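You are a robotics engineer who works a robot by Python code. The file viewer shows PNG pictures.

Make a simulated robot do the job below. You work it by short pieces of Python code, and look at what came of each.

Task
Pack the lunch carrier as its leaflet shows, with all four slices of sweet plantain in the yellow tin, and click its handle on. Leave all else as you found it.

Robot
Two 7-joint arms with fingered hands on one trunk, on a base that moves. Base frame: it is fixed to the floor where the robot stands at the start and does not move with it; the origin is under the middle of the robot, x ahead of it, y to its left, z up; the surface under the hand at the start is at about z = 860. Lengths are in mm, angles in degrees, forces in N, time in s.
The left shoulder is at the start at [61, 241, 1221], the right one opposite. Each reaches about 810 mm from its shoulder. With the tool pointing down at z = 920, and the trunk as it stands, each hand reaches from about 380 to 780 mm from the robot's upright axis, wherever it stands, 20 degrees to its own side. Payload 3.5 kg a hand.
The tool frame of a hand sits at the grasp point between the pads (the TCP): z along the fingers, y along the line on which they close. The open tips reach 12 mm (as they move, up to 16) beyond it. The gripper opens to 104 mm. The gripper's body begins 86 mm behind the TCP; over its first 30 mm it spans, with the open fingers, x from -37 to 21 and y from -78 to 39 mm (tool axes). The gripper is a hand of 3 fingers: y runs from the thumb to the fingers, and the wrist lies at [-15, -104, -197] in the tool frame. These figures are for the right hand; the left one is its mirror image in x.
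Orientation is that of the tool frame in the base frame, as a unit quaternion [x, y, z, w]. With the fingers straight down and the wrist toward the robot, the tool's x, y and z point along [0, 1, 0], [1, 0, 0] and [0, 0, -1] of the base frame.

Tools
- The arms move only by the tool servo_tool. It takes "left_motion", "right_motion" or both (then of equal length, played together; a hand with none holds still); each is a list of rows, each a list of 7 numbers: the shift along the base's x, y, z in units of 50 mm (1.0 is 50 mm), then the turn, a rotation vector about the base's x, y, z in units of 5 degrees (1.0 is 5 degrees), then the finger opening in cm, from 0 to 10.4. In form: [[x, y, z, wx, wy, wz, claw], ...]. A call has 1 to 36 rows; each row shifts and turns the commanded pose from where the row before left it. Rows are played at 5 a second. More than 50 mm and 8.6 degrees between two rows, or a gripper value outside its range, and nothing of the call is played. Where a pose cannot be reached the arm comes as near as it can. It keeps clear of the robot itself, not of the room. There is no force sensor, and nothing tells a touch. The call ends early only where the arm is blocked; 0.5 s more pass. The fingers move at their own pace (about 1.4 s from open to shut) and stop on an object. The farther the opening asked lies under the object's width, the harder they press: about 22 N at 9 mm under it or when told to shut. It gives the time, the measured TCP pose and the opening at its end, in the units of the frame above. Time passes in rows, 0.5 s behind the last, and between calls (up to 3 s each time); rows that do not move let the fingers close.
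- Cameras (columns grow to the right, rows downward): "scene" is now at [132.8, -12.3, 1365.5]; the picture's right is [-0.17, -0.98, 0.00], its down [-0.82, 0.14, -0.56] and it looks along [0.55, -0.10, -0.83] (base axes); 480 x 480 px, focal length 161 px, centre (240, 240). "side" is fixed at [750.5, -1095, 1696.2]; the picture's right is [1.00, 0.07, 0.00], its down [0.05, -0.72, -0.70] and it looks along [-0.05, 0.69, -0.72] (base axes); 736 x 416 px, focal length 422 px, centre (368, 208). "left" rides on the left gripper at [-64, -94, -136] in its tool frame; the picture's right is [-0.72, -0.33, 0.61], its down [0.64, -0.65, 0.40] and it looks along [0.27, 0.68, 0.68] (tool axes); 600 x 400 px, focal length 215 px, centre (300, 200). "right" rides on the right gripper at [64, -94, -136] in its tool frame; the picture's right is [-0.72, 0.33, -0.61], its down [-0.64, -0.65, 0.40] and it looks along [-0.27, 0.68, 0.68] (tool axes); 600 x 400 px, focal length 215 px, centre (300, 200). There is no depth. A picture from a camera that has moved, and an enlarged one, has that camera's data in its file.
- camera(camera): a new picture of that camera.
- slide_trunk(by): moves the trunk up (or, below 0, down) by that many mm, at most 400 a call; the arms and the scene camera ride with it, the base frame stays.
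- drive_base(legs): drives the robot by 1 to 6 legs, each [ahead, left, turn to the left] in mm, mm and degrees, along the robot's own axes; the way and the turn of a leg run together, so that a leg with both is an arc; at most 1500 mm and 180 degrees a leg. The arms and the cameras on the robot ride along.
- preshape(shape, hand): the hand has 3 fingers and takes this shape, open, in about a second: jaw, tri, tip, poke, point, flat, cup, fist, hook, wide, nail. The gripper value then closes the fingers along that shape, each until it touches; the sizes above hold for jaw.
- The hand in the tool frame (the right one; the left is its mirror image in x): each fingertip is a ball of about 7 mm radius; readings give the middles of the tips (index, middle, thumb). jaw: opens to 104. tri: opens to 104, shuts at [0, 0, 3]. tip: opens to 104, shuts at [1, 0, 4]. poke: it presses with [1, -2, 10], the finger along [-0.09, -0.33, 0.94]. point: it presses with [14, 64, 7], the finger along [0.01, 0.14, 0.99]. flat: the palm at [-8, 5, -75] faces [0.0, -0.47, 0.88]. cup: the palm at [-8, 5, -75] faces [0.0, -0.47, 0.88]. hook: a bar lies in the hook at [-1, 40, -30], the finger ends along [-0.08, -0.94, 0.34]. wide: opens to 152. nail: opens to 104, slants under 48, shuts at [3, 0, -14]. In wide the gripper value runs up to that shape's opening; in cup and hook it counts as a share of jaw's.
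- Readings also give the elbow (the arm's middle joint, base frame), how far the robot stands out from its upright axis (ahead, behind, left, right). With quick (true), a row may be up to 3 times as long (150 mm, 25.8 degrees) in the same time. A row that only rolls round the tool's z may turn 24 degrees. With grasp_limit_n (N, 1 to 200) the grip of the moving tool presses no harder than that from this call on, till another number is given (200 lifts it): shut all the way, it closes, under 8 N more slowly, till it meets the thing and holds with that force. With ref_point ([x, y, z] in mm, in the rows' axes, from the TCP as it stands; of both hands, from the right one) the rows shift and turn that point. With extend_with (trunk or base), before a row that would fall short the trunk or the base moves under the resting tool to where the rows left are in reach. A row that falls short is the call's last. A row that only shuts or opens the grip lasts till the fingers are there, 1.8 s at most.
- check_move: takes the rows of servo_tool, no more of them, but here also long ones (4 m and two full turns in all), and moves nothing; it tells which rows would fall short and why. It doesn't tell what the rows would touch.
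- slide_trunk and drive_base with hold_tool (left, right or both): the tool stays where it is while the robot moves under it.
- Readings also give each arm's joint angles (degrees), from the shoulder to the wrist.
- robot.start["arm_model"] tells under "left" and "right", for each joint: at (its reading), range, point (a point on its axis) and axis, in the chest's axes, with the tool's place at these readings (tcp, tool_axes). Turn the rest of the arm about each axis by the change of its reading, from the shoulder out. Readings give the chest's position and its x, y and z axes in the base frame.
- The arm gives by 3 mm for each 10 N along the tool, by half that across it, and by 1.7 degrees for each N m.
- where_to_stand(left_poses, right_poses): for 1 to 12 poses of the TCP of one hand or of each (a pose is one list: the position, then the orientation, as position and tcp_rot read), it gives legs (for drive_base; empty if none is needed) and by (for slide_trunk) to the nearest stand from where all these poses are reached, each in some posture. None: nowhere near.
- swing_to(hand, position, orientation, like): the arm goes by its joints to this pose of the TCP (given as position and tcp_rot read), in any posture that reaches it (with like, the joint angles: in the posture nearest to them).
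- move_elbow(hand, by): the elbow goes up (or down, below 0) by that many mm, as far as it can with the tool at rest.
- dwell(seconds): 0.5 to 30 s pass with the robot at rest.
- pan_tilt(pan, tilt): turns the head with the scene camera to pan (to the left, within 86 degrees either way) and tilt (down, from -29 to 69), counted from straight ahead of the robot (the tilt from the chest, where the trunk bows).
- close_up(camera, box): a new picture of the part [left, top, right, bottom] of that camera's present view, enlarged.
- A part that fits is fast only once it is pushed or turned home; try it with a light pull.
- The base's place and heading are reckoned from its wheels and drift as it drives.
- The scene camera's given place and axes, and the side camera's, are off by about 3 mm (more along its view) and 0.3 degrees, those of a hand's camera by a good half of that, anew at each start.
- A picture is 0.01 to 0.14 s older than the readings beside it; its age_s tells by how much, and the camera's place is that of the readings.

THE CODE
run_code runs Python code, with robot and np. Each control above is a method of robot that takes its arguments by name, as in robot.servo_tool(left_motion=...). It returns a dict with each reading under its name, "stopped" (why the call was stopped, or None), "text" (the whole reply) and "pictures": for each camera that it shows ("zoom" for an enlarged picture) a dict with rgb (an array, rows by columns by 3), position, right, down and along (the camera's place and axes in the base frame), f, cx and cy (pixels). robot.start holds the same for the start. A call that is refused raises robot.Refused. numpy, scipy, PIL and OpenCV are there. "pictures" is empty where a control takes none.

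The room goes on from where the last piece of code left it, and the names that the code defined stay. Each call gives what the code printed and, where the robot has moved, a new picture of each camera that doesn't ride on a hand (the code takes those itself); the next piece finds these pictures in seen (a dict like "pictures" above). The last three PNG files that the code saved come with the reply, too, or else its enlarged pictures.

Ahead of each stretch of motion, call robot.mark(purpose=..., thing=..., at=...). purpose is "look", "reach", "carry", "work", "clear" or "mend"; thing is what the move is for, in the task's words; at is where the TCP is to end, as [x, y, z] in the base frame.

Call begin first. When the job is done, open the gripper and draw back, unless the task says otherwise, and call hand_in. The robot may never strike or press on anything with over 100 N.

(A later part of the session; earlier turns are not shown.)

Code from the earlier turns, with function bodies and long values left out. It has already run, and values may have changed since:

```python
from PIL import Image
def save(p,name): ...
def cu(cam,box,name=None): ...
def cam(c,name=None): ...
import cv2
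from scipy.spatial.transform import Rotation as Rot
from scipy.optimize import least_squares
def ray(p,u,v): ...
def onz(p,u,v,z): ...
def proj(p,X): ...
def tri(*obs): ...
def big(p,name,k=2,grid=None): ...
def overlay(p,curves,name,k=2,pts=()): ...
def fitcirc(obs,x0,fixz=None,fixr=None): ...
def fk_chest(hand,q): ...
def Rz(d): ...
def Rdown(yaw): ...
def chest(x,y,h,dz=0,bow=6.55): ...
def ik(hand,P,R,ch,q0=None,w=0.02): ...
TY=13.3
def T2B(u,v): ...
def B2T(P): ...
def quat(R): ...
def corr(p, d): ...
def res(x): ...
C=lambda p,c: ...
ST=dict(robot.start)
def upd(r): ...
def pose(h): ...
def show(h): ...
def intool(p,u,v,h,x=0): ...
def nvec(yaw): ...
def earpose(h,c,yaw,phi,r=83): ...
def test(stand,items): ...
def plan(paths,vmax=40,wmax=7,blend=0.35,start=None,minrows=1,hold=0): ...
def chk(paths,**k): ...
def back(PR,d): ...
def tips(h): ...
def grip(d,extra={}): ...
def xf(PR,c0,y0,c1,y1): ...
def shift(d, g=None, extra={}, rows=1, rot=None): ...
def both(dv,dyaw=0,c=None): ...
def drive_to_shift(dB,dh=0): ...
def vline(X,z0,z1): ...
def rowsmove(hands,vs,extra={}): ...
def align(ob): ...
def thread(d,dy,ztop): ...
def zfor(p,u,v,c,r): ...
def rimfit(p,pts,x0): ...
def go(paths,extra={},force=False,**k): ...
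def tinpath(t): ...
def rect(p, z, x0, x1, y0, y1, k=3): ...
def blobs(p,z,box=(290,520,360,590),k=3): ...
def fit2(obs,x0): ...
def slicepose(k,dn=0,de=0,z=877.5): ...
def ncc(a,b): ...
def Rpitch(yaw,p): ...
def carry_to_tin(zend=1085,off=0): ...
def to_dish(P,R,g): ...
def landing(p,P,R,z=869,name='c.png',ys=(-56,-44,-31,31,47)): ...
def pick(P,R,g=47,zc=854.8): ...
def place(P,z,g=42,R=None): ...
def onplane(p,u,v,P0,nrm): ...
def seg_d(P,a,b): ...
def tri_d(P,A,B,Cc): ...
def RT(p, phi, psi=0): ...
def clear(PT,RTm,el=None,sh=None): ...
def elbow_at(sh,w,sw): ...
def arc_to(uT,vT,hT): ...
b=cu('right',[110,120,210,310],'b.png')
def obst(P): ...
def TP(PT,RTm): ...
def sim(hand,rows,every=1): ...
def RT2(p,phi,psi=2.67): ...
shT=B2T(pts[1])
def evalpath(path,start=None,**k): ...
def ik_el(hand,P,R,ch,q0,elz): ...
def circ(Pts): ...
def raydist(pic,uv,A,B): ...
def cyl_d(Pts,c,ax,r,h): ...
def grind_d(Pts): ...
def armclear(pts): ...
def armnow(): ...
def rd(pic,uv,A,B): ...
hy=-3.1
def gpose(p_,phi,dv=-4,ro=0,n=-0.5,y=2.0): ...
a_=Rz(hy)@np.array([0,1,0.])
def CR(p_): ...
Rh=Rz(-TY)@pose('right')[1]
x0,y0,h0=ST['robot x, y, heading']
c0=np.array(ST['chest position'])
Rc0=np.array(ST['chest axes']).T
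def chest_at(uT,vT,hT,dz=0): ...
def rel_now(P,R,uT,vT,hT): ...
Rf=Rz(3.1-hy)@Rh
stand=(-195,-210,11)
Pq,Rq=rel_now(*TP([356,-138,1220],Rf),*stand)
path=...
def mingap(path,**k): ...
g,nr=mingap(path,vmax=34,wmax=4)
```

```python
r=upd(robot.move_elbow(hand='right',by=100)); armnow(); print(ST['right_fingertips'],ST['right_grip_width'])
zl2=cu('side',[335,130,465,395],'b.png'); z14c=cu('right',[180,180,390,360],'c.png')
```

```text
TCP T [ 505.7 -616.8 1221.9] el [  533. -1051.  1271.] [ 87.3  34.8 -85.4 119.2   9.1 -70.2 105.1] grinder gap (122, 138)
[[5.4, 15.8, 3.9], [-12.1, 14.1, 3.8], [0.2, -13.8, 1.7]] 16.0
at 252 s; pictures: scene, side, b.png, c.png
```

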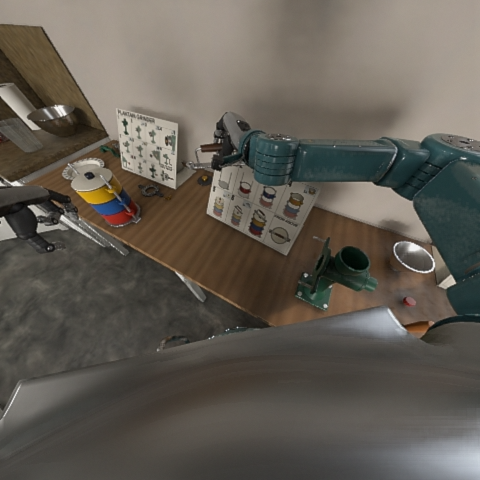

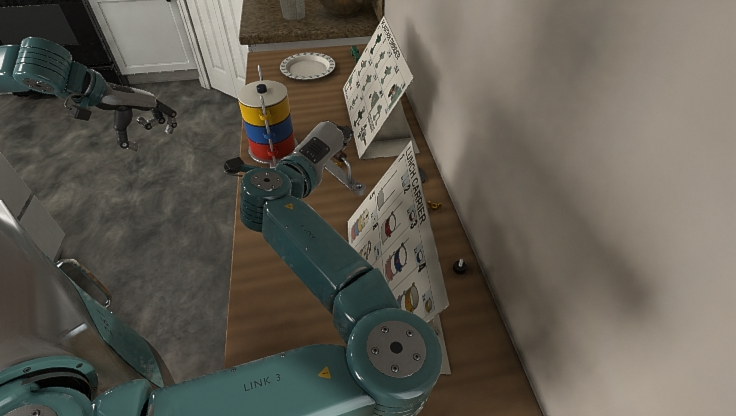

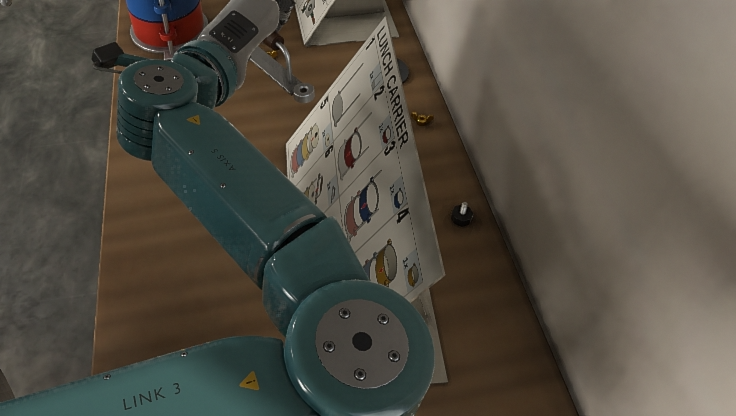

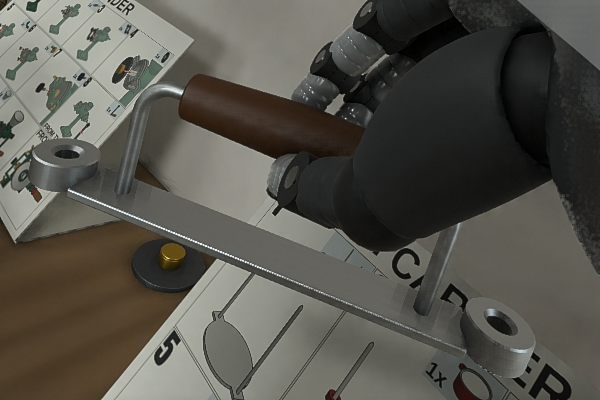

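```python
r=arc_to(*stand); print(ST['right_fingertips'],ST['right_grip_width'],ST['stopped'])
pr15=cam('right','r.png'); z15s=cu('side',[215,10,345,180],'b.png')
```

```text
[-143.3, -252.4, 23.3] [-198. -213.    0.]
left [  81.   177.7 1168.9] yaw 23.6 z [ 0.005 -0.003 -1.   ] grip 59.6 q [103.3, 84.1, -84.0, 140.4, 71.8, -78.6, 58.2] elbow [-265.1, 281.5, 1316.3] t 256.6
right [ 383.3  -61.2 1220.4] yaw 15.5 z [ 0.384  0.603 -0.699] grip 15.6 q [87.2, 34.8, -85.3, 119.3, 9.1, -70.2, 104.9] elbow [290.0, -487.2, 1274.9] t 256.6
[[6.1, 15.6, 4.8], [-11.0, 14.2, 3.6], [0.2, -13.8, 1.7]] 15.6 None
at 257 s; pictures: scene, side, r.png, b.png
```

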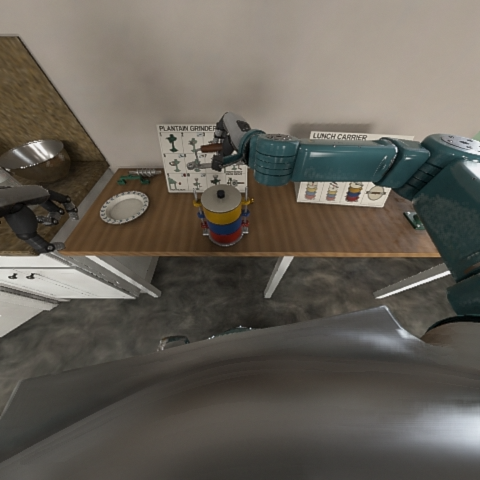

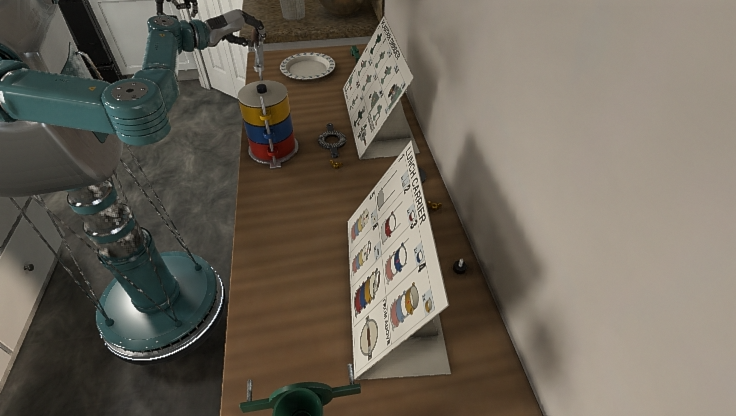

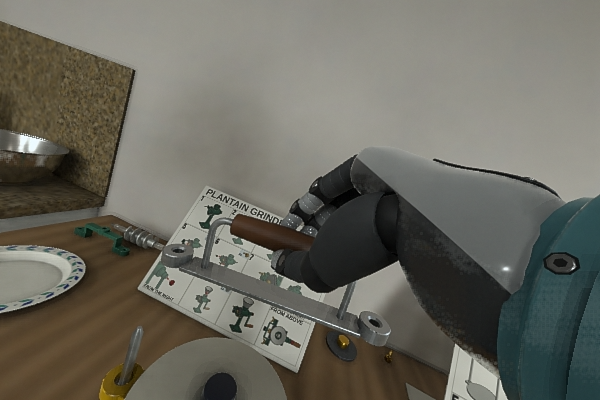

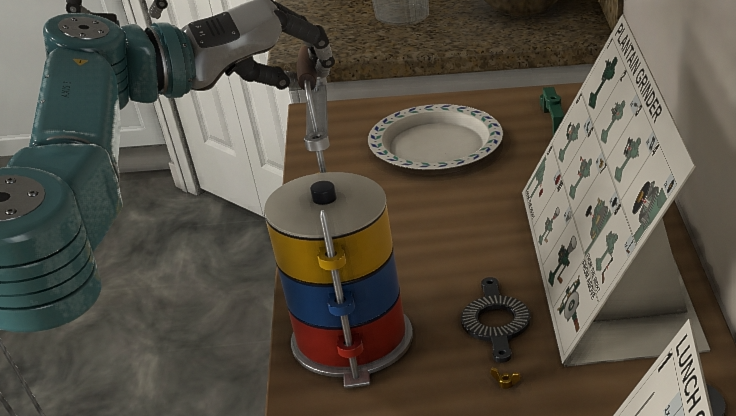

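```python
sA=cu('scene',[180,135,265,220],'a.png'); dA=cu('side',[228,20,298,120],'b.png'); rA=cu('right',[110,200,410,400],'c.png')
```

```text
at 257 s; pictures: a.png, b.png, c.png
```

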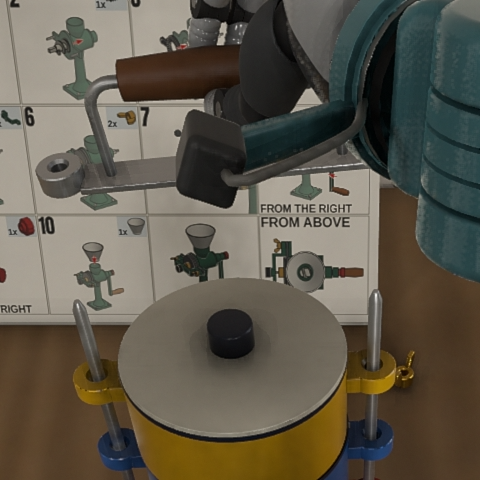

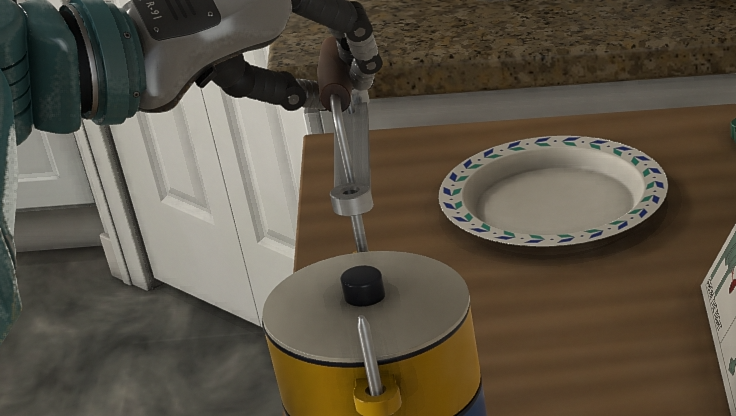

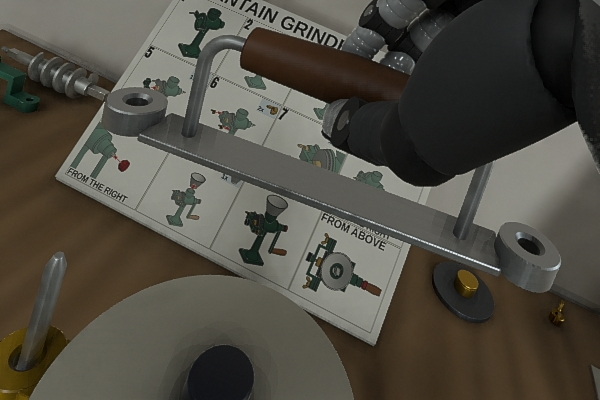

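```python
rL=cu('right',[155,210,245,280],'a.png'); rR=cu('right',[320,285,410,355],'b.png'); dB=cu('side',[240,25,282,105],'c.png')
```

```text
at 257 s; pictures: a.png, b.png, c.png
```

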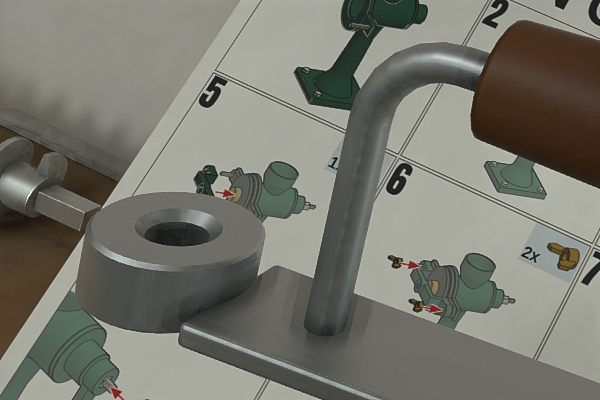

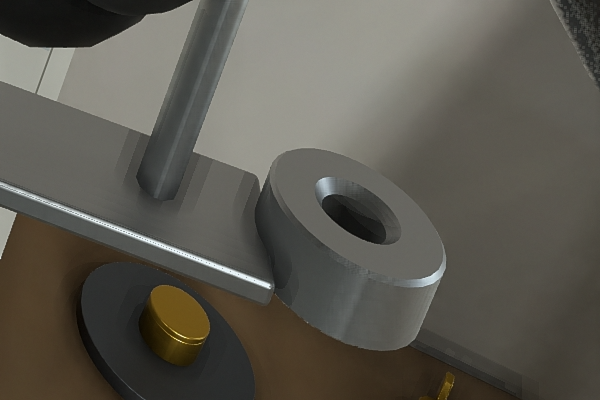

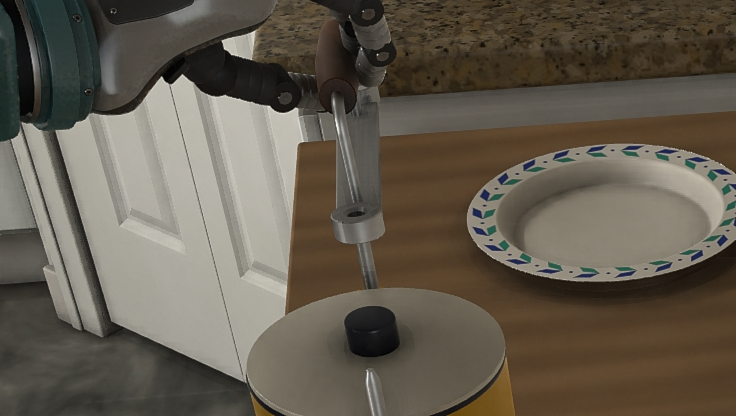

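```python
def fit_handle(obsL,obsR,legs,x0):
    # obs: (pic, outer pts, inner pts); legs: [(pic,uv,sign)]
    def un(x): return x[:3], Rot.from_euler('zxy',[0,0,0]).as_matrix()@Rz(x[3])@Rot.from_euler('x',x[4],degrees=True).as_matrix()@Rot.from_euler('y',x[5],degrees=True).as_matrix()
    def res(x):
        c,Rm_=un(x); out=[]
        for (pic,po,pi),sg in ((obsL,1),(obsR,-1)):
            cc=c+Rm_@np.array([0,86.*sg,0]); th=np.linspace(0,2*np.pi,360)
            for pts_,rad in ((po,x[6]),(pi,x[7])):
                cur=proj(pic,cc+rad*(np.outer(np.cos(th),Rm_[:,0])+np.outer(np.sin(th),Rm_[:,1]))); ce=cur.mean(0)
                for uv in pts_:
                    dd=cur-uv; i=np.argmin((dd**2).sum(1)); t=cur[(i+1)%360]-cur[i-1]; n=np.array([t[1],-t[0]])/np.linalg.norm(t); out.append(dd[i]@n)
        for pic,uv,sg in legs:
            A=proj(pic,np.array([c+Rm_@np.array([0,x[8]*sg,-8.]),c+Rm_@np.array([0,x[8]*sg,25.])])); t=A[1]-A[0]; n=np.array([t[1],-t[0]])/np.linalg.norm(t); out.append((np.array(uv)-A[0])@n)
        return np.array(out)
    s_=least_squares(res,x0,diff_step=1e-5,x_scale=1.0)
    c,Rm_=un(s_.x); return s_.x,c,Rm_,np.sqrt((s_.fun**2).mean())
oL=(CR(rL),[(90,236),(110,206),(170,192),(230,203),(260,228),(245,253),(200,264),(150,266),(105,254)],[(135,228),(150,213),(180,208),(210,215),(223,229),(208,243),(180,247),(150,241)])
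oR=(CR(rR),[(270,178),(280,155),(310,148),(360,163),(410,198),(440,240),(441,267),(420,279),(380,275),(330,252),(288,215)],[(315,187),(328,176),(360,184),(390,210),(401,235),(390,245),(358,237),(327,213)])
legs=[(oL[0],(328,320),1),(oL[0],(367,140),1),(oR[0],(160,180),-1),(oR[0],(222,0),-1)]
x,hc,hR,e=fit_handle(oL,oR,legs,np.array([385,-57,1182,15,-2,-3,13.8,6.5,58.]))
print(x.round(2),e); HL=hc+hR@[0,86,0]; HR=hc+hR@[0,-86,0]; print('rings',HL.round(1),HR.round(1))
s_=C(sA,'scene'); d_=C(dA,'side'); r_=CR(rA)
print('scene tips',onz(s_,78,300,1102.5).round(1),onz(s_,376,290,1102.5).round(1))
print('tri tip L',tri((s_,78,300),(r_,61,253)),'hand on z',onz(r_,61,253,1102.5).round(1))
print('tri ring L',tri((s_,60,166),(r_,137,100)), 'scene on z',onz(s_,60,166,HL[2]).round(1))
dB_=C(dB,'side'); print('side ring R',onz(dB_,357,213,HR[2]).round(1),'side tip R',onz(dB_,371,369,1102.5).round(1))
print('knob',tri((s_,231,323),(r_,221,375)))
```

```text
[ 383.15  -59.06 1181.53   15.     -4.43   -1.47   11.59    5.89   59.92] 1.466064066964336
rings [ 360.9   23.8 1174.9] [ 405.3 -141.9 1188.2]
scene tips [ 350.4   29.1 1102.5] [ 397.6 -136.7 1102.5]
tri tip L (array([ 345.5,   25. , 1105.9]), [1.3, 1.3]) hand on z [ 347.    26.  1102.5]
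tri ring L (array([ 359.8,   22.7, 1177.6]), [1.7, 1.7]) scene on z [ 366.9   27.1 1174.9]
side ring R [ 409.7 -125.3 1188.2] side tip R [ 400.2 -123.9 1102.5]
knob (array([ 363.9,  -57.5, 1091.1]), [0.3, 0.3])
at 257 s; pictures: none, as the robot has not moved
```

```python
def hand_for(hc,hR,tc,tR):
    P,R=pose('right'); D=tR@hR.T; return np.array(tc)+D@(P-hc), D@R
tc=np.array([369.8,-56.9,1122.]); tR=Rz(15.9)
Pn,Rn=hand_for(hc,hR,tc,tR); print(Pn.round(1))
robot.mark(purpose='carry',thing='handle',at=[float(v) for v in Pn-[0,0,25]])
r=go({'right':[(Pn,Rn,0)]},vmax=16,wmax=2); print(ST['right_fingertips'],ST['right_grip_width'])
rL=cu('right',[140,225,230,305],'a.png'); rR=cu('right',[320,295,420,385],'b.png'); dB=cu('side',[240,45,282,125],'c.png')
```

```text
[ 371.8  -61.6 1160.6]
  err right [-0.5 -0.6  1. ] 0.3 | right [ 371.3  -62.2 1161.6] yaw 13.2 z [ 0.346  0.652 -0.675] grip 15.6 q [77.4, 35.8, -87.5, 119.4, -3.1, -67.1, 112.4] elbow [280.3, -496.5, 1231.5] t 258.1
[[6.1, 15.6, 4.8], [-11.0, 14.2, 3.6], [0.2, -13.8, 1.7]] 15.6
at 258 s; pictures: scene, side, a.png, b.png, c.png
```

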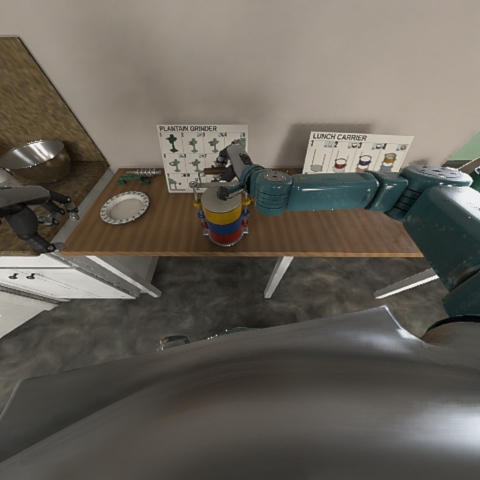

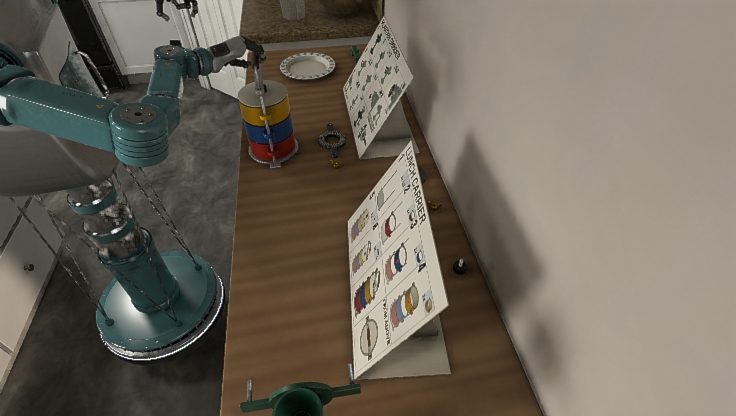

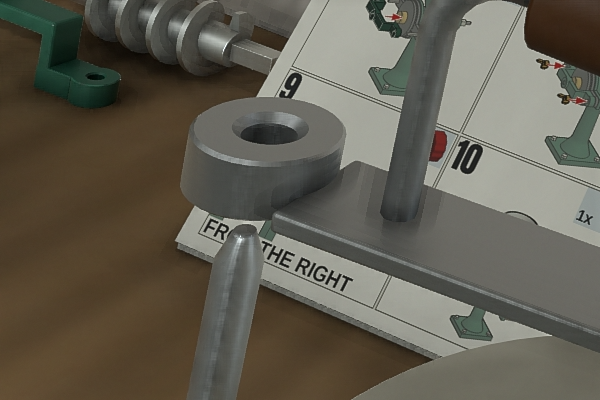

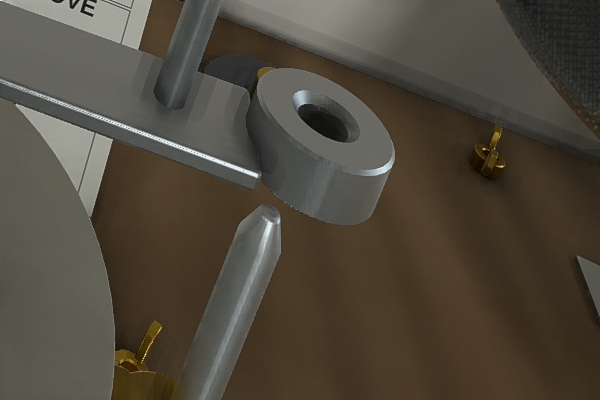

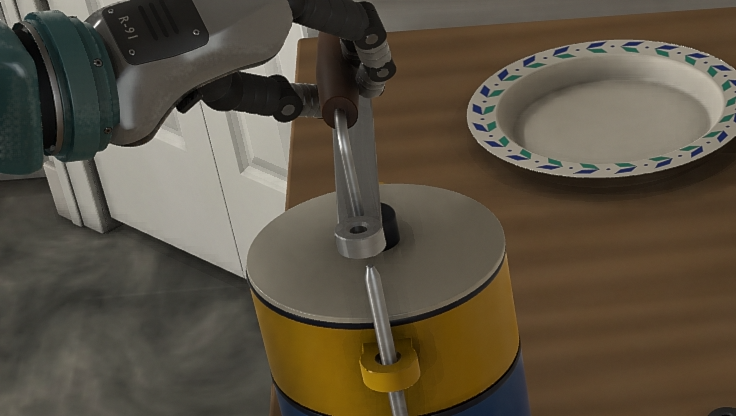

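```python
oL=(CR(rL),[(194,138),(212,110),(265,97),(315,106),(341,128),(326,152),(285,164),(240,165),(208,156)],[(232,128),(246,115),(272,111),(298,117),(309,129),(296,141),(271,145),(245,140)])
oR=(CR(rR),[(258,92),(266,73),(290,68),(330,80),(368,107),(390,138),(391,161),(374,171),(342,168),(303,149),(271,120)],[(292,98),(302,89),(328,96),(351,116),(360,135),(351,143),(326,137),(301,118)])
legs=[(oL[0],(401,208),1),(oL[0],(434,30),1),(oR[0],(172,95),-1),(oR[0],(203,0),-1)]
x,hc,hR,e=fit_handle(oL,oR,legs,np.r_[tc,15.9,0,0,11.6,5.9,60.])
print(x.round(2),e); HL=hc+hR@[0,86,0]; HR=hc+hR@[0,-86,0]; print('rings',HL.round(1),HR.round(1))
for zz in (1102,1104,1106):
    TL_=onz(oL[0],244,231,zz); TR_=onz(oR[0],270,212,zz); print(zz,TL_.round(1),TR_.round(1),np.linalg.norm(TL_-TR_).round(1),'ring-tip (T)',B2T(HL-TL_).round(1),B2T(HR-TR_).round(1))
print('tri tip L',tri((oL[0],244,231),(r_,61,253)))
dB_=C(dB,'side')
for dz in (17,19,21): print('side ring-tip R',dz,B2T(onz(dB_,359,229,1102.5+dz)-onz(dB_,370,266,1102.5)).round(1))
sB=cu('scene',[180,160,265,245],'a.png'); dC=cu('side',[248,55,278,105],'b.png')
```

```text
[ 3.6918e+02 -5.8260e+01  1.1228e+03  1.5810e+01 -6.9000e-01 -1.7600e+00
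  1.1520e+01  5.8400e+00  6.0050e+01] 1.395808524910361
rings [ 345.7   24.5 1121.8] [ 392.6 -141.  1123.8]
1102 [ 344.9   24.8 1102. ] [ 392.4 -138.6 1102. ] 170.3 ring-tip (T) [ 0.8 -0.6 19.8] [-0.4 -2.3 21.8]
1104 [ 342.9   22.5 1104. ] [ 389.7 -138.4 1104. ] 167.5 ring-tip (T) [ 3.3  1.3 17.8] [ 2.3 -3.2 19.8]
1106 [ 340.9   20.1 1106. ] [ 386.9 -138.1 1106. ] 164.8 ring-tip (T) [ 5.7  3.1 15.8] [ 4.9 -4.2 17.8]
tri tip L (array([ 350.5,   30.8, 1096.7]), [0.5, 0.5])
side ring-tip R 17 [-2.5  7.3 17. ]
side ring-tip R 19 [-2.   3.8 19. ]
side ring-tip R 21 [-1.6  0.2 21. ]
at 258 s; pictures: a.png, b.png
```

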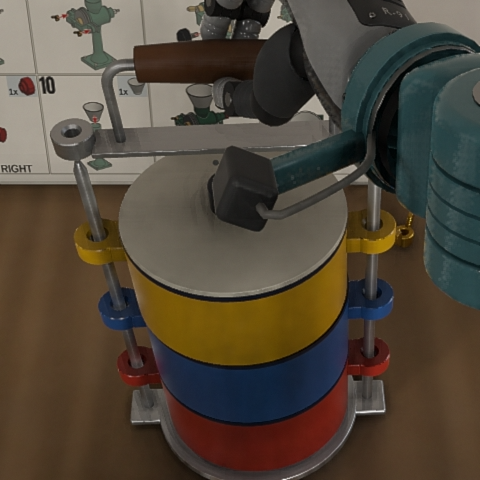

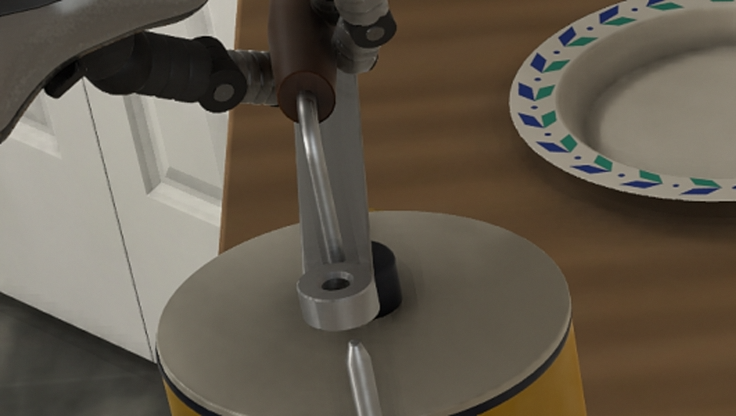

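```python
tc=hc+Rz(TY)@np.array([1.3,1.9,0]); tR=Rz(16.1)
P1,R1=hand_for(hc,hR,tc-[0,0,6],tR); P2,R2=hand_for(hc,hR,tc-[0,0,21],tR)
r=go({'right':[(P1,R1,0),(P2,R2,0)]},vmax=4.5,wmax=1.5); print(ST['right_fingertips'],ST['right_grip_width'])
rC=cu('right',[140,200,420,390],'a.png'); dC=cu('side',[240,50,282,125],'b.png')
```

```text
err right [ 1.8  1.2 -0.6] 0.4 | right [ 375.2  -59.  1139.9] yaw 13.5 z [ 0.318  0.655 -0.685] grip 15.7 q [74.9, 35.6, -87.5, 117.2, -4.1, -64.4, 113.3] elbow [279.8, -496.2, 1220.4] t 260.0
[[6.1, 15.6, 4.8], [-10.1, 14.2, 4.2], [0.2, -13.8, 1.7]] 15.7
at 260 s; pictures: scene, side, a.png, b.png
```

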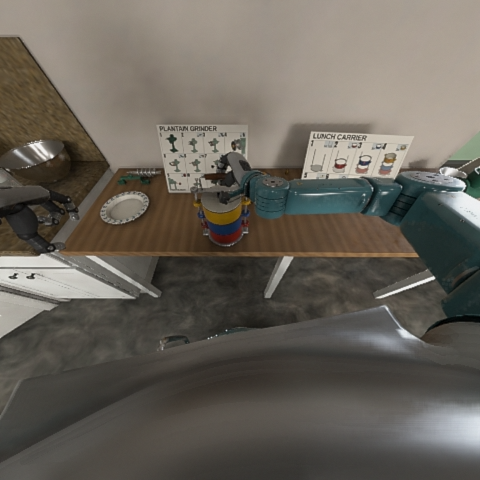

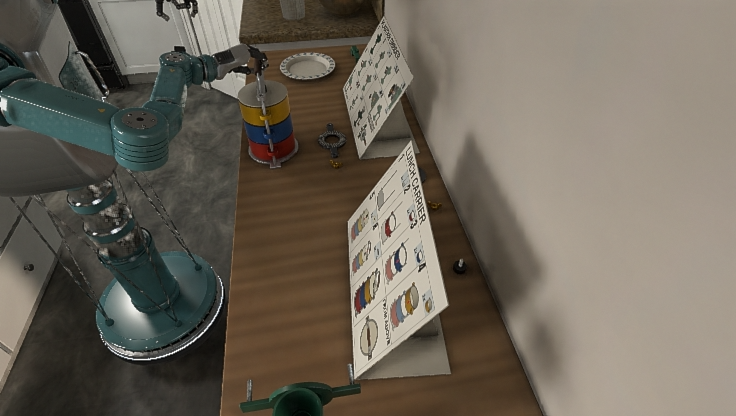

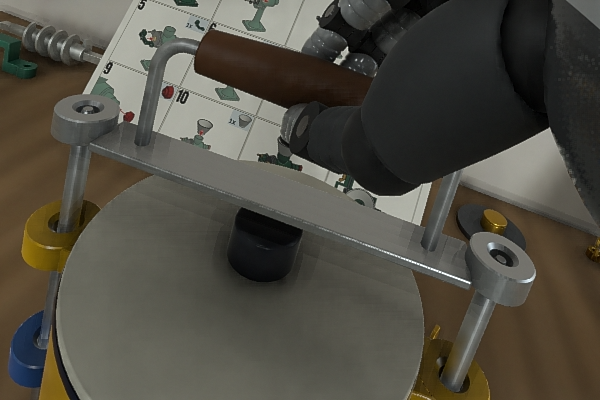

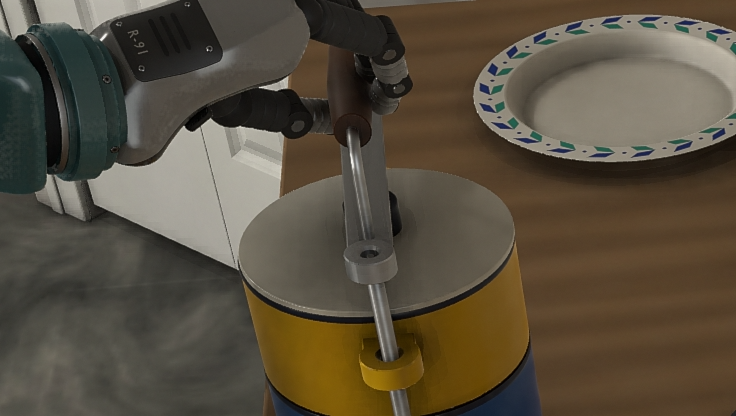

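```python
P,R=pose('right')
robot.mark(purpose='work',thing='handle',at=[float(v) for v in P-[0,0,13]])
r=rowsmove(['right'],[[-0.5,-0.3,-3],[-0.4,-0.3,-4],[0,0,-4],[0,0,-2]]); print(ST['right_fingertips'],ST['right_grip_width'],ST['stopped'], pose('right')[0]-P)
rC=cu('right',[140,200,420,390],'a.png'); dC=cu('side',[240,50,282,125],'b.png')
```

```text
right [ 373.7  -61.2 1131.7] yaw 12.6 z [ 0.32   0.661 -0.678] grip 15.5 q [74.2, 35.4, -88.6, 116.9, -6.1, -64.5, 115.2] elbow [278.3, -493.3, 1217.5] t 261.0
[[5.4, 17.2, 3.8], [-10.1, 14.2, 4.2], [0.2, -13.2, 2.2]] 15.5 None [-1.5 -2.2 -8.2]
at 261 s; pictures: scene, side, a.png, b.png
```

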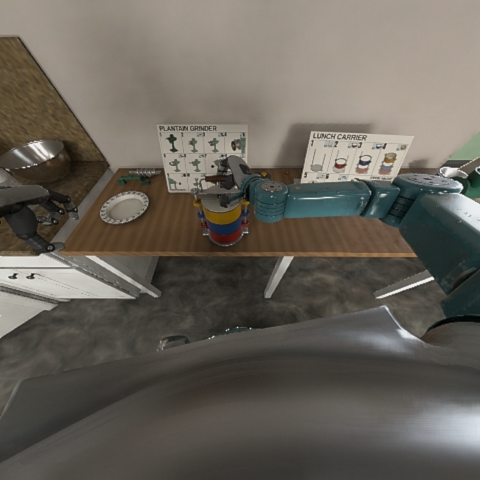

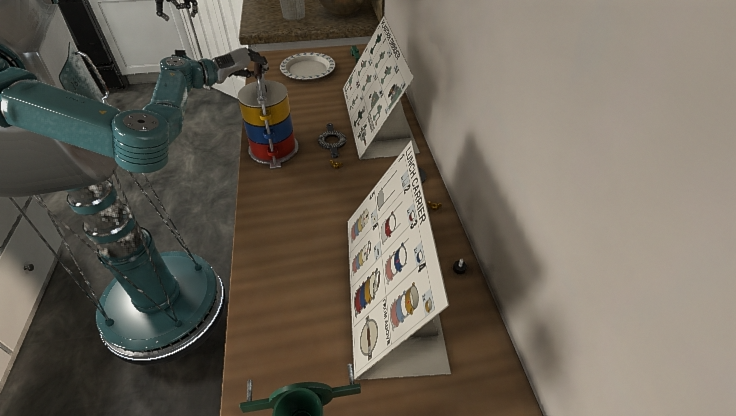

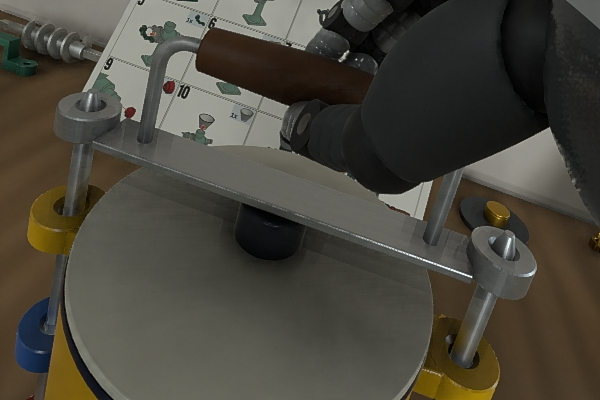

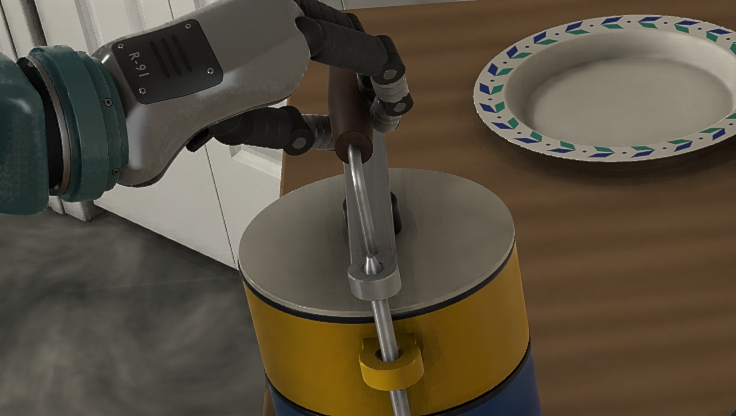

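```python
rL=cu('right',[145,225,235,305],'a.png'); rR=cu('right',[325,290,425,380],'b.png'); rK=cu('right',[225,265,315,335],'c.png')
```

```text
at 261 s; pictures: a.png, b.png, c.png
```

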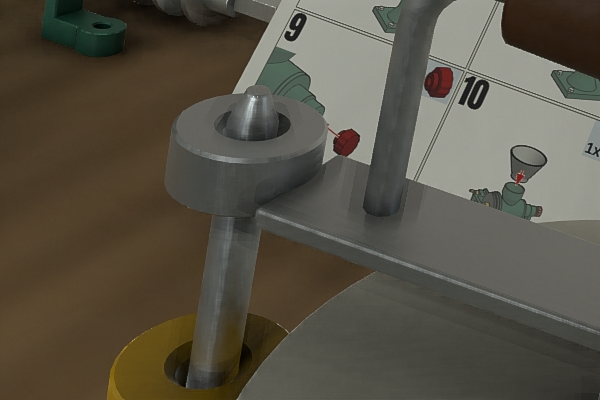

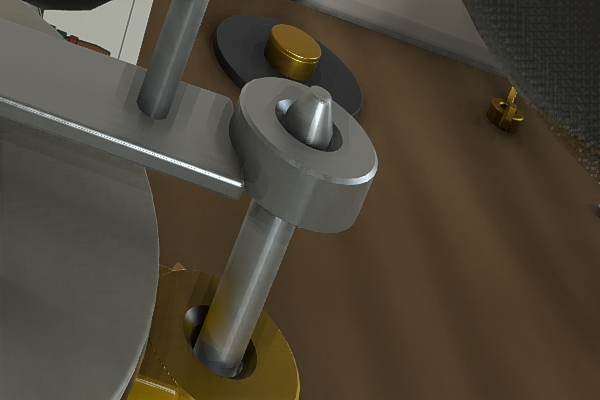

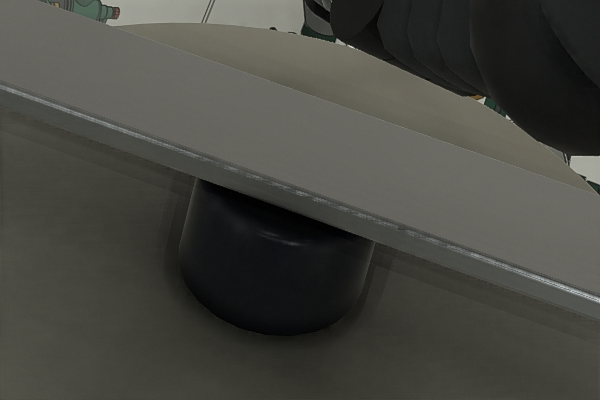

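```python
oL=(CR(rL),[(177,135),(195,106),(225,95),(297,101),(324,124),(309,149),(268,161),(223,162),(191,153)],[(215,125),(229,112),(282,114),(291,126),(279,138),(254,142),(228,137)])
oR=(CR(rR),[(241,101),(249,82),(273,77),(351,116),(373,147),(374,170),(357,180),(325,177),(286,158),(254,129)],[(276,107),(285,98),(335,126),(343,143),(334,152),(309,146),(284,127)])
legs=[(oL[0],(384,203),1),(oL[0],(415,25),1),(oR[0],(155,104),-1),(oR[0],(190,0),-1)]
x,hc,hR,e=fit_handle(oL,oR,legs,np.r_[371,-57,1094,15.9,0,0,11.6,5.9,60.]); print(x.round(2),e)
HL=hc+hR@[0,86,0]; HR=hc+hR@[0,-86,0]; print('rings',HL.round(1),HR.round(1))
def on_vplane(pic,uv,c,nrm):
    o,d=ray(pic,*uv); return o+d*((c-o)@nrm)/(d@nrm)
def on_vline(pic,uv,c):
    o,d=ray(pic,*uv); t=((c-o)[:2]@d[:2])/(d[:2]@d[:2]); return o+t*d
print('tip out L',(on_vline(oL[0],(258,90),HL)-HL).round(1),'R',(on_vline(oR[0],(321,94),HR)-HR).round(1))
k=CR(rK); nx=hR[:,0]
# knob radius from silhouettes
def rdv(pic,uv,c):
    o,d=ray(pic,*uv); n=np.cross(d,[0,0,1.]); n/=np.linalg.norm(n); return round(float((o-c)@n),1)
print('knob sides',rdv(k,(186,220),hc),rdv(k,(366,275),hc))
for hw in (9,10,11): print('bar lower edge z',hw,on_vplane(k,(290,211),hc-hw*nx,nx).round(1),'top near',on_vplane(k,(290,188),hc-hw*nx,nx)[2].round(1),'top far',on_vplane(k,(330,108),hc+hw*nx,nx)[2].round(1))
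for rr in (12,13,14): print('knob top edge',rr,on_vplane(k,(278,240),hc-(rr-1)*nx,nx).round(1),'foot',on_vplane(k,(270,334),hc-rr*nx,nx)[2].round(1))
lf=cu('scene',[345,175,385,205],'a.png')
```

```text
[ 3.70990e+02 -5.67900e+01  1.09375e+03  1.62200e+01 -0.00000e+00
 -1.08000e+00  1.16100e+01  5.81000e+00  5.99800e+01] 1.2265548106322985
rings [ 347.    25.8 1093.7] [ 395.  -139.4 1093.8]
tip out L [-0.1  0.1  6.9] R [-0.  -0.1  6.6]
knob sides -14.5 13.4
bar lower edge z 9 [ 362.9  -60.4 1081.7] top near 1085.2 top far 1086.7
bar lower edge z 10 [ 362.   -60.8 1082.5] top near 1085.9 top far 1086.1
bar lower edge z 11 [ 361.   -61.2 1083.3] top near 1086.7 top far 1085.4
knob top edge 12 [ 361.   -60.6 1078.2] foot 1064.1
knob top edge 13 [ 360.   -61.  1079.1] foot 1065.1
knob top edge 14 [ 359.1  -61.5 1079.9] foot 1066.0
at 261 s; pictures: a.png
```

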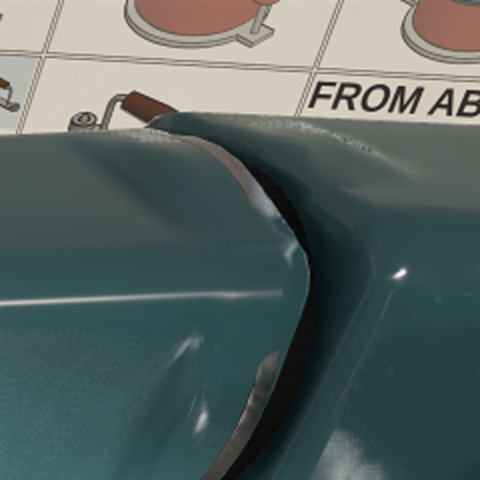

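```python
P,R=pose('right')
r=rowsmove(['right'],[[0,0,-2],[0,0,-2],[0,0,-2]]); print(ST['right_fingertips'],ST['right_grip_width'],ST['stopped'], pose('right')[0]-P)
rL=cu('right',[145,225,235,305],'a.png'); rR=cu('right',[325,290,425,380],'b.png'); rK=cu('right',[225,265,315,335],'c.png')
```

```text
right [ 372.6  -61.1 1127.2] yaw 12.9 z [ 0.32   0.666 -0.673] grip 15.8 q [73.6, 35.6, -88.6, 116.8, -7.2, -63.9, 115.4] elbow [280.6, -496.5, 1213.4] t 261.9
[[6.7, 18.9, 3.8], [-10.1, 14.2, 4.2], [1.7, -11.1, 2.2]] 15.8 None [-1.1  0.1 -4.5]
at 262 s; pictures: scene, side, a.png, b.png, c.png
```

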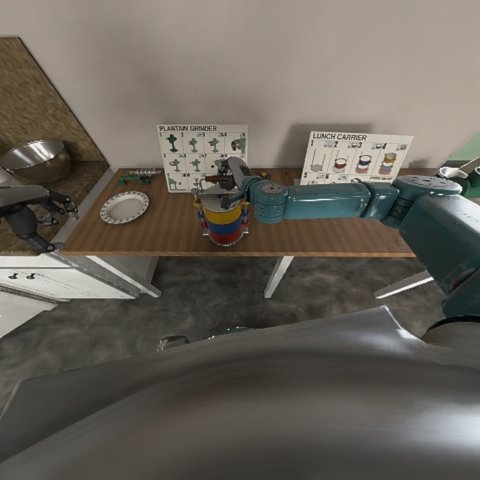

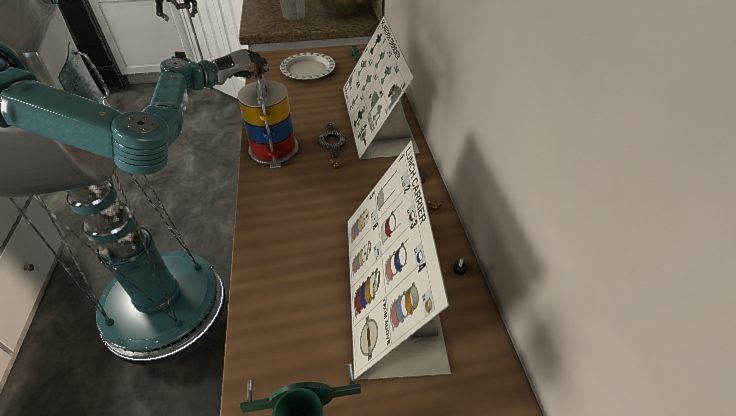

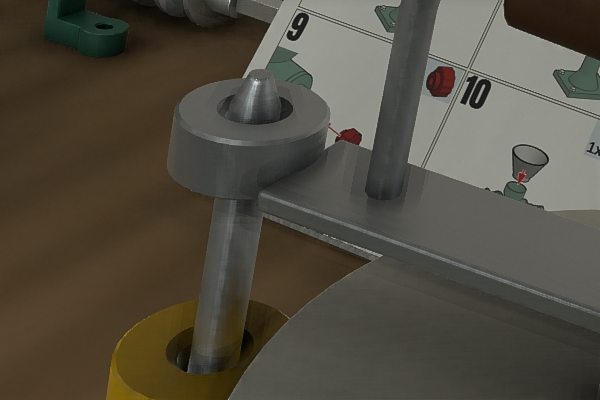

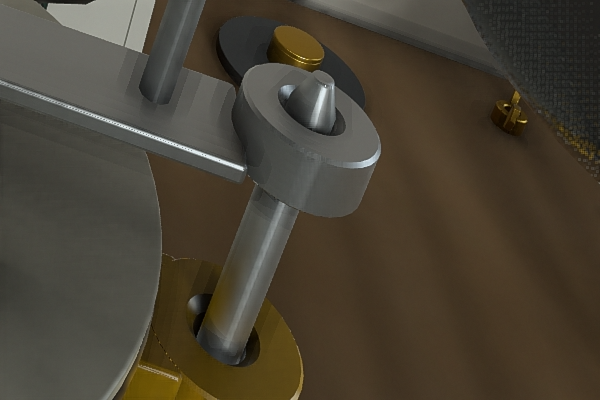

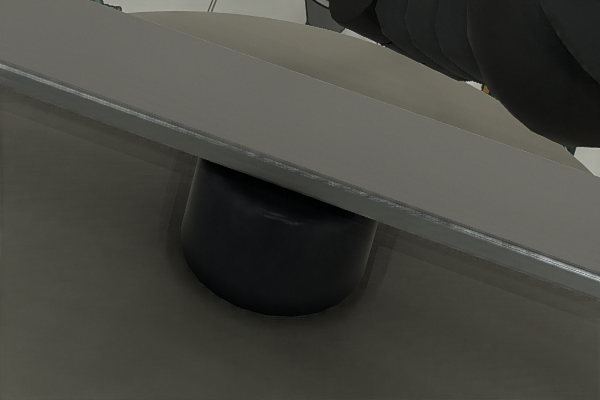

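```python
P,R=pose('right')
r=rowsmove(['right'],[[0,0,5],[0,0,5],[0,0,3.5],[0,0,2.5]]); print(ST['right_fingertips'],ST['right_grip_width'],ST['stopped'], pose('right')[0]-P)
rL=cu('right',[145,225,235,305],'a.png'); rR=cu('right',[325,290,425,380],'b.png'); dC=cu('side',[230,50,310,175],'c.png')
```

```text
right [ 374.5  -62.1 1131.2] yaw 13.1 z [ 0.311  0.654 -0.69 ] grip 15.3 q [74.4, 35.5, -87.9, 117.1, -4.4, -64.6, 114.0] elbow [279.3, -495.6, 1218.2] t 262.9
[[5.9, 16.1, 3.8], [-10.8, 12.9, 3.9], [1.8, -13.8, 2.2]] 15.3 None [ 1.9 -1.   4. ]
at 263 s; pictures: scene, side, a.png, b.png, c.png
```

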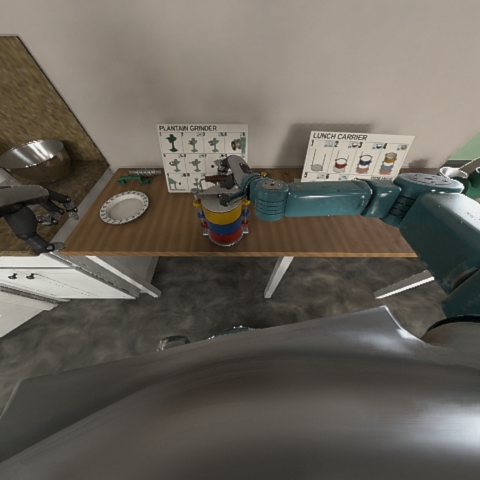

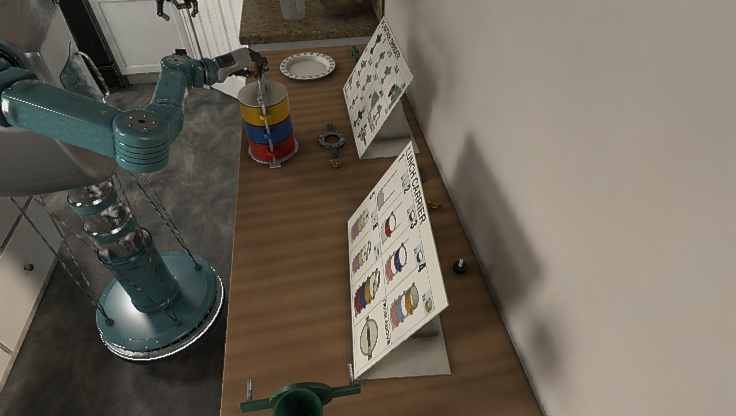

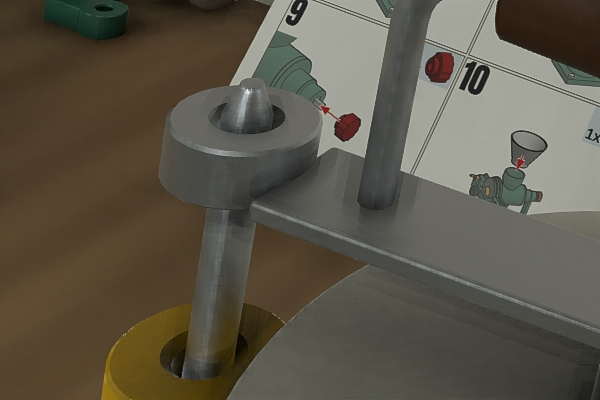

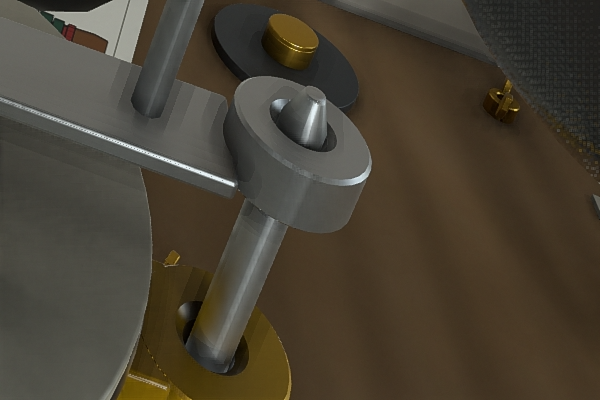

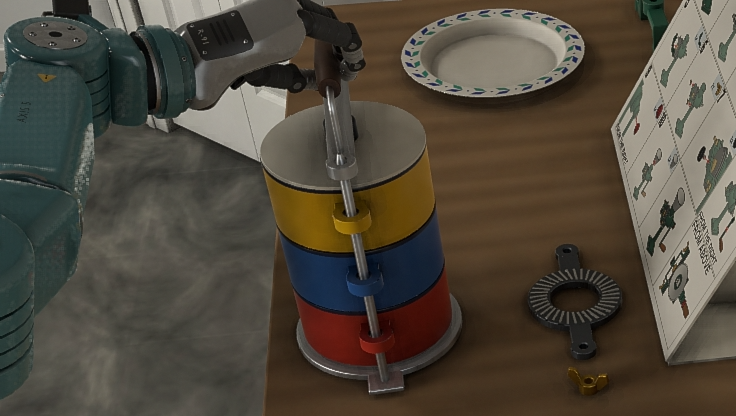

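```python
oL=(CR(rL),[(169,128),(187,98),(218,87),(291,93),(319,116),(304,142),(263,155),(217,155),(184,146)],[(209,118),(222,104),(276,106),(286,118),(273,131),(248,135),(221,130)])
oR=(CR(rR),[(234,100),(242,81),(266,76),(345,116),(367,147),(368,170),(351,180),(319,177),(280,158),(247,128)],[(270,106),(279,97),(329,126),(337,143),(328,152),(303,146),(278,127)])
legs=[(oL[0],(377,196),1),(oL[0],(408,25),1),(oR[0],(149,104),-1),(oR[0],(184,0),-1)]
x,hc2,hR2,e=fit_handle(oL,oR,legs,np.r_[371,-57,1094,15.9,0,0,11.6,5.9,60.]); print(x.round(2),e)
HL2=hc2+hR2@[0,86,0]; HR2=hc2+hR2@[0,-86,0]
print('tip out L',(on_vline(oL[0],(251,83),HL2)-HL2).round(1),'R',(on_vline(oR[0],(315,94),HR2)-HR2).round(1))
lf=cu('side',[350,262,392,322],'a.png')
im=Image.fromarray(np.asarray(b['rgb']).astype(np.uint8)).crop((210,95,340,240)).resize((780,870),Image.LANCZOS).rotate(90,expand=True); im.save('b.png')
bs=cu('side',[243,135,303,175],'c.png')
```

```text
[ 3.71800e+02 -5.54400e+01  1.09432e+03  1.62800e+01  7.00000e-02
 -2.50000e-01  1.17600e+01  5.88000e+00  6.00700e+01] 1.3035803461755404
tip out L [-0.2  0.1  6.9] R [-0.  -0.1  6.6]
at 263 s; pictures: a.png, b.png, c.png
```

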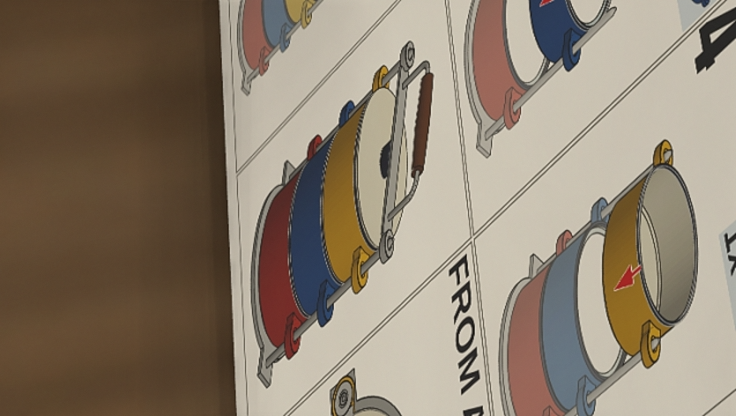

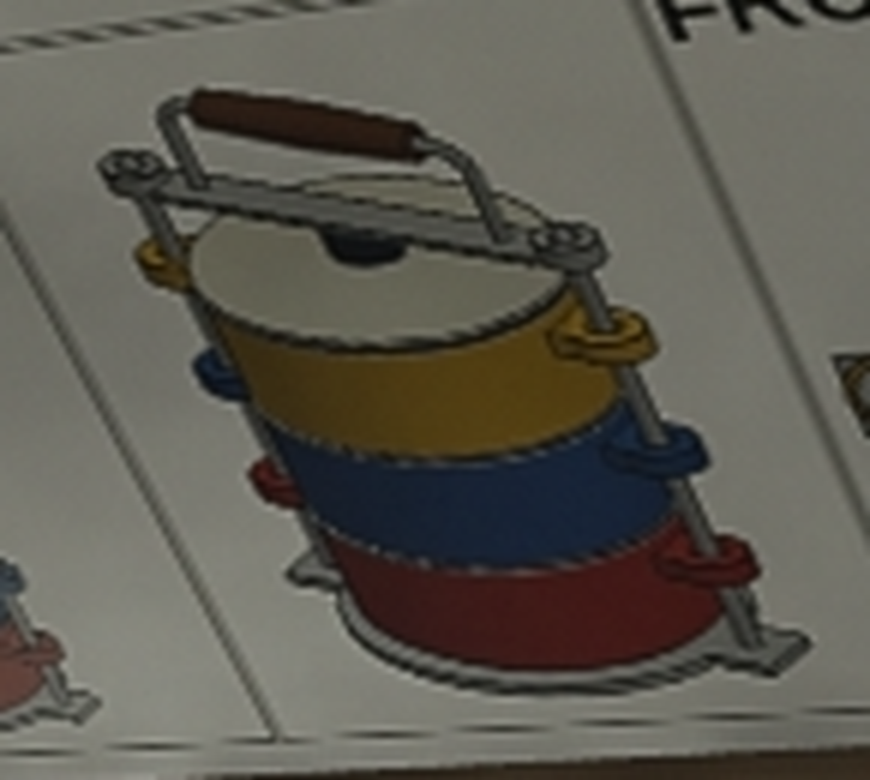

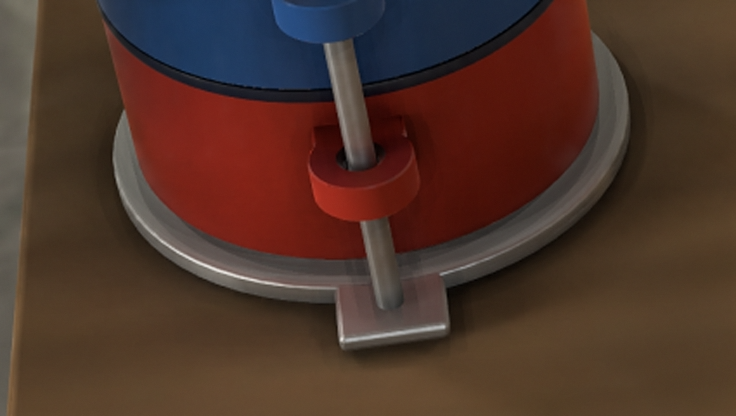

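```python
ye=on_vline(oR[0],(214,337),HR2); print('ring top over yellow ear',(HR2-ye).round(1))
dd=C(dC,'side'); base=onz(dd,341,160,1095.5)
zs_=[on_vline(dd,uv,base)[2] for uv in [(341,161),(351,214),(365,275),(376,333)]]; print(np.round(zs_,1),np.diff(zs_).round(1))
# leaflet drawing: put the points back on the leaflet's plane
bb=C(b,'right'); A_=TP([506,-900,866],np.eye(3))[0]; B_=TP([655,-912,1127],np.eye(3))[0]; D_=TP([538,-479,866],np.eye(3))[0]; nl=np.cross(B_-A_,D_-A_); nl/=np.linalg.norm(nl)
def back_uv(X,Y):  # rotated crop -> zoom px
    return 210+(780-Y)/6, 95+X/6
Q=[on_vplane(bb,back_uv(*uv),A_,nl) for uv in [(563,243),(603,325),(660,440),(712,552)]]
dq=[np.linalg.norm(Q[i+1]-Q[i]) for i in range(3)]; print(np.round(dq,2),'ratio',dq[0]/np.mean(dq[1:]))
```

```text
ring top over yellow ear [ 0.   0.  48.5]
[1094.6 1045.2  984.   921.7] [-49.4 -61.2 -62.3]
[14.7  21.13 21.11] ratio 0.6958157489195235
at 263 s; pictures: none, as the robot has not moved
```

```python
lf=cu('side',[352,264,388,322]); lfC=C(lf,'side')
sdn=C(cam('side'),'side')
TRw=onz(sdn,450,305,1126); BRw=onz(sdn,357,378,866); TLw=onz(sdn,412.5,141,1126); BLw=onz(sdn,347,222,866)
ex_=(BRw-BLw)/np.linalg.norm(BRw-BLw); ey=(TRw-BRw); ey-=ex_*(ey@ex_); ey/=np.linalg.norm(ey)
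nl=np.cross(ex_,ey); c_=on_vplane(lfC,(368,208),BRw,nl)
S=7.0; W_,H_=760,900
gx,gy=np.meshgrid((np.arange(W_)-W_/2)/S,-(np.arange(H_)-H_/2)/S)
X=c_+gx[...,None]*ex_+gy[...,None]*ey; uv=proj(lfC,X.reshape(-1,3)).reshape(H_,W_,2).astype(np.float32)
Image.fromarray(cv2.remap(np.asarray(lf['rgb']).astype(np.uint8),uv[...,0],uv[...,1],cv2.INTER_CUBIC)).save('a.png')
```

```text
at 263 s; pictures: a.png
```

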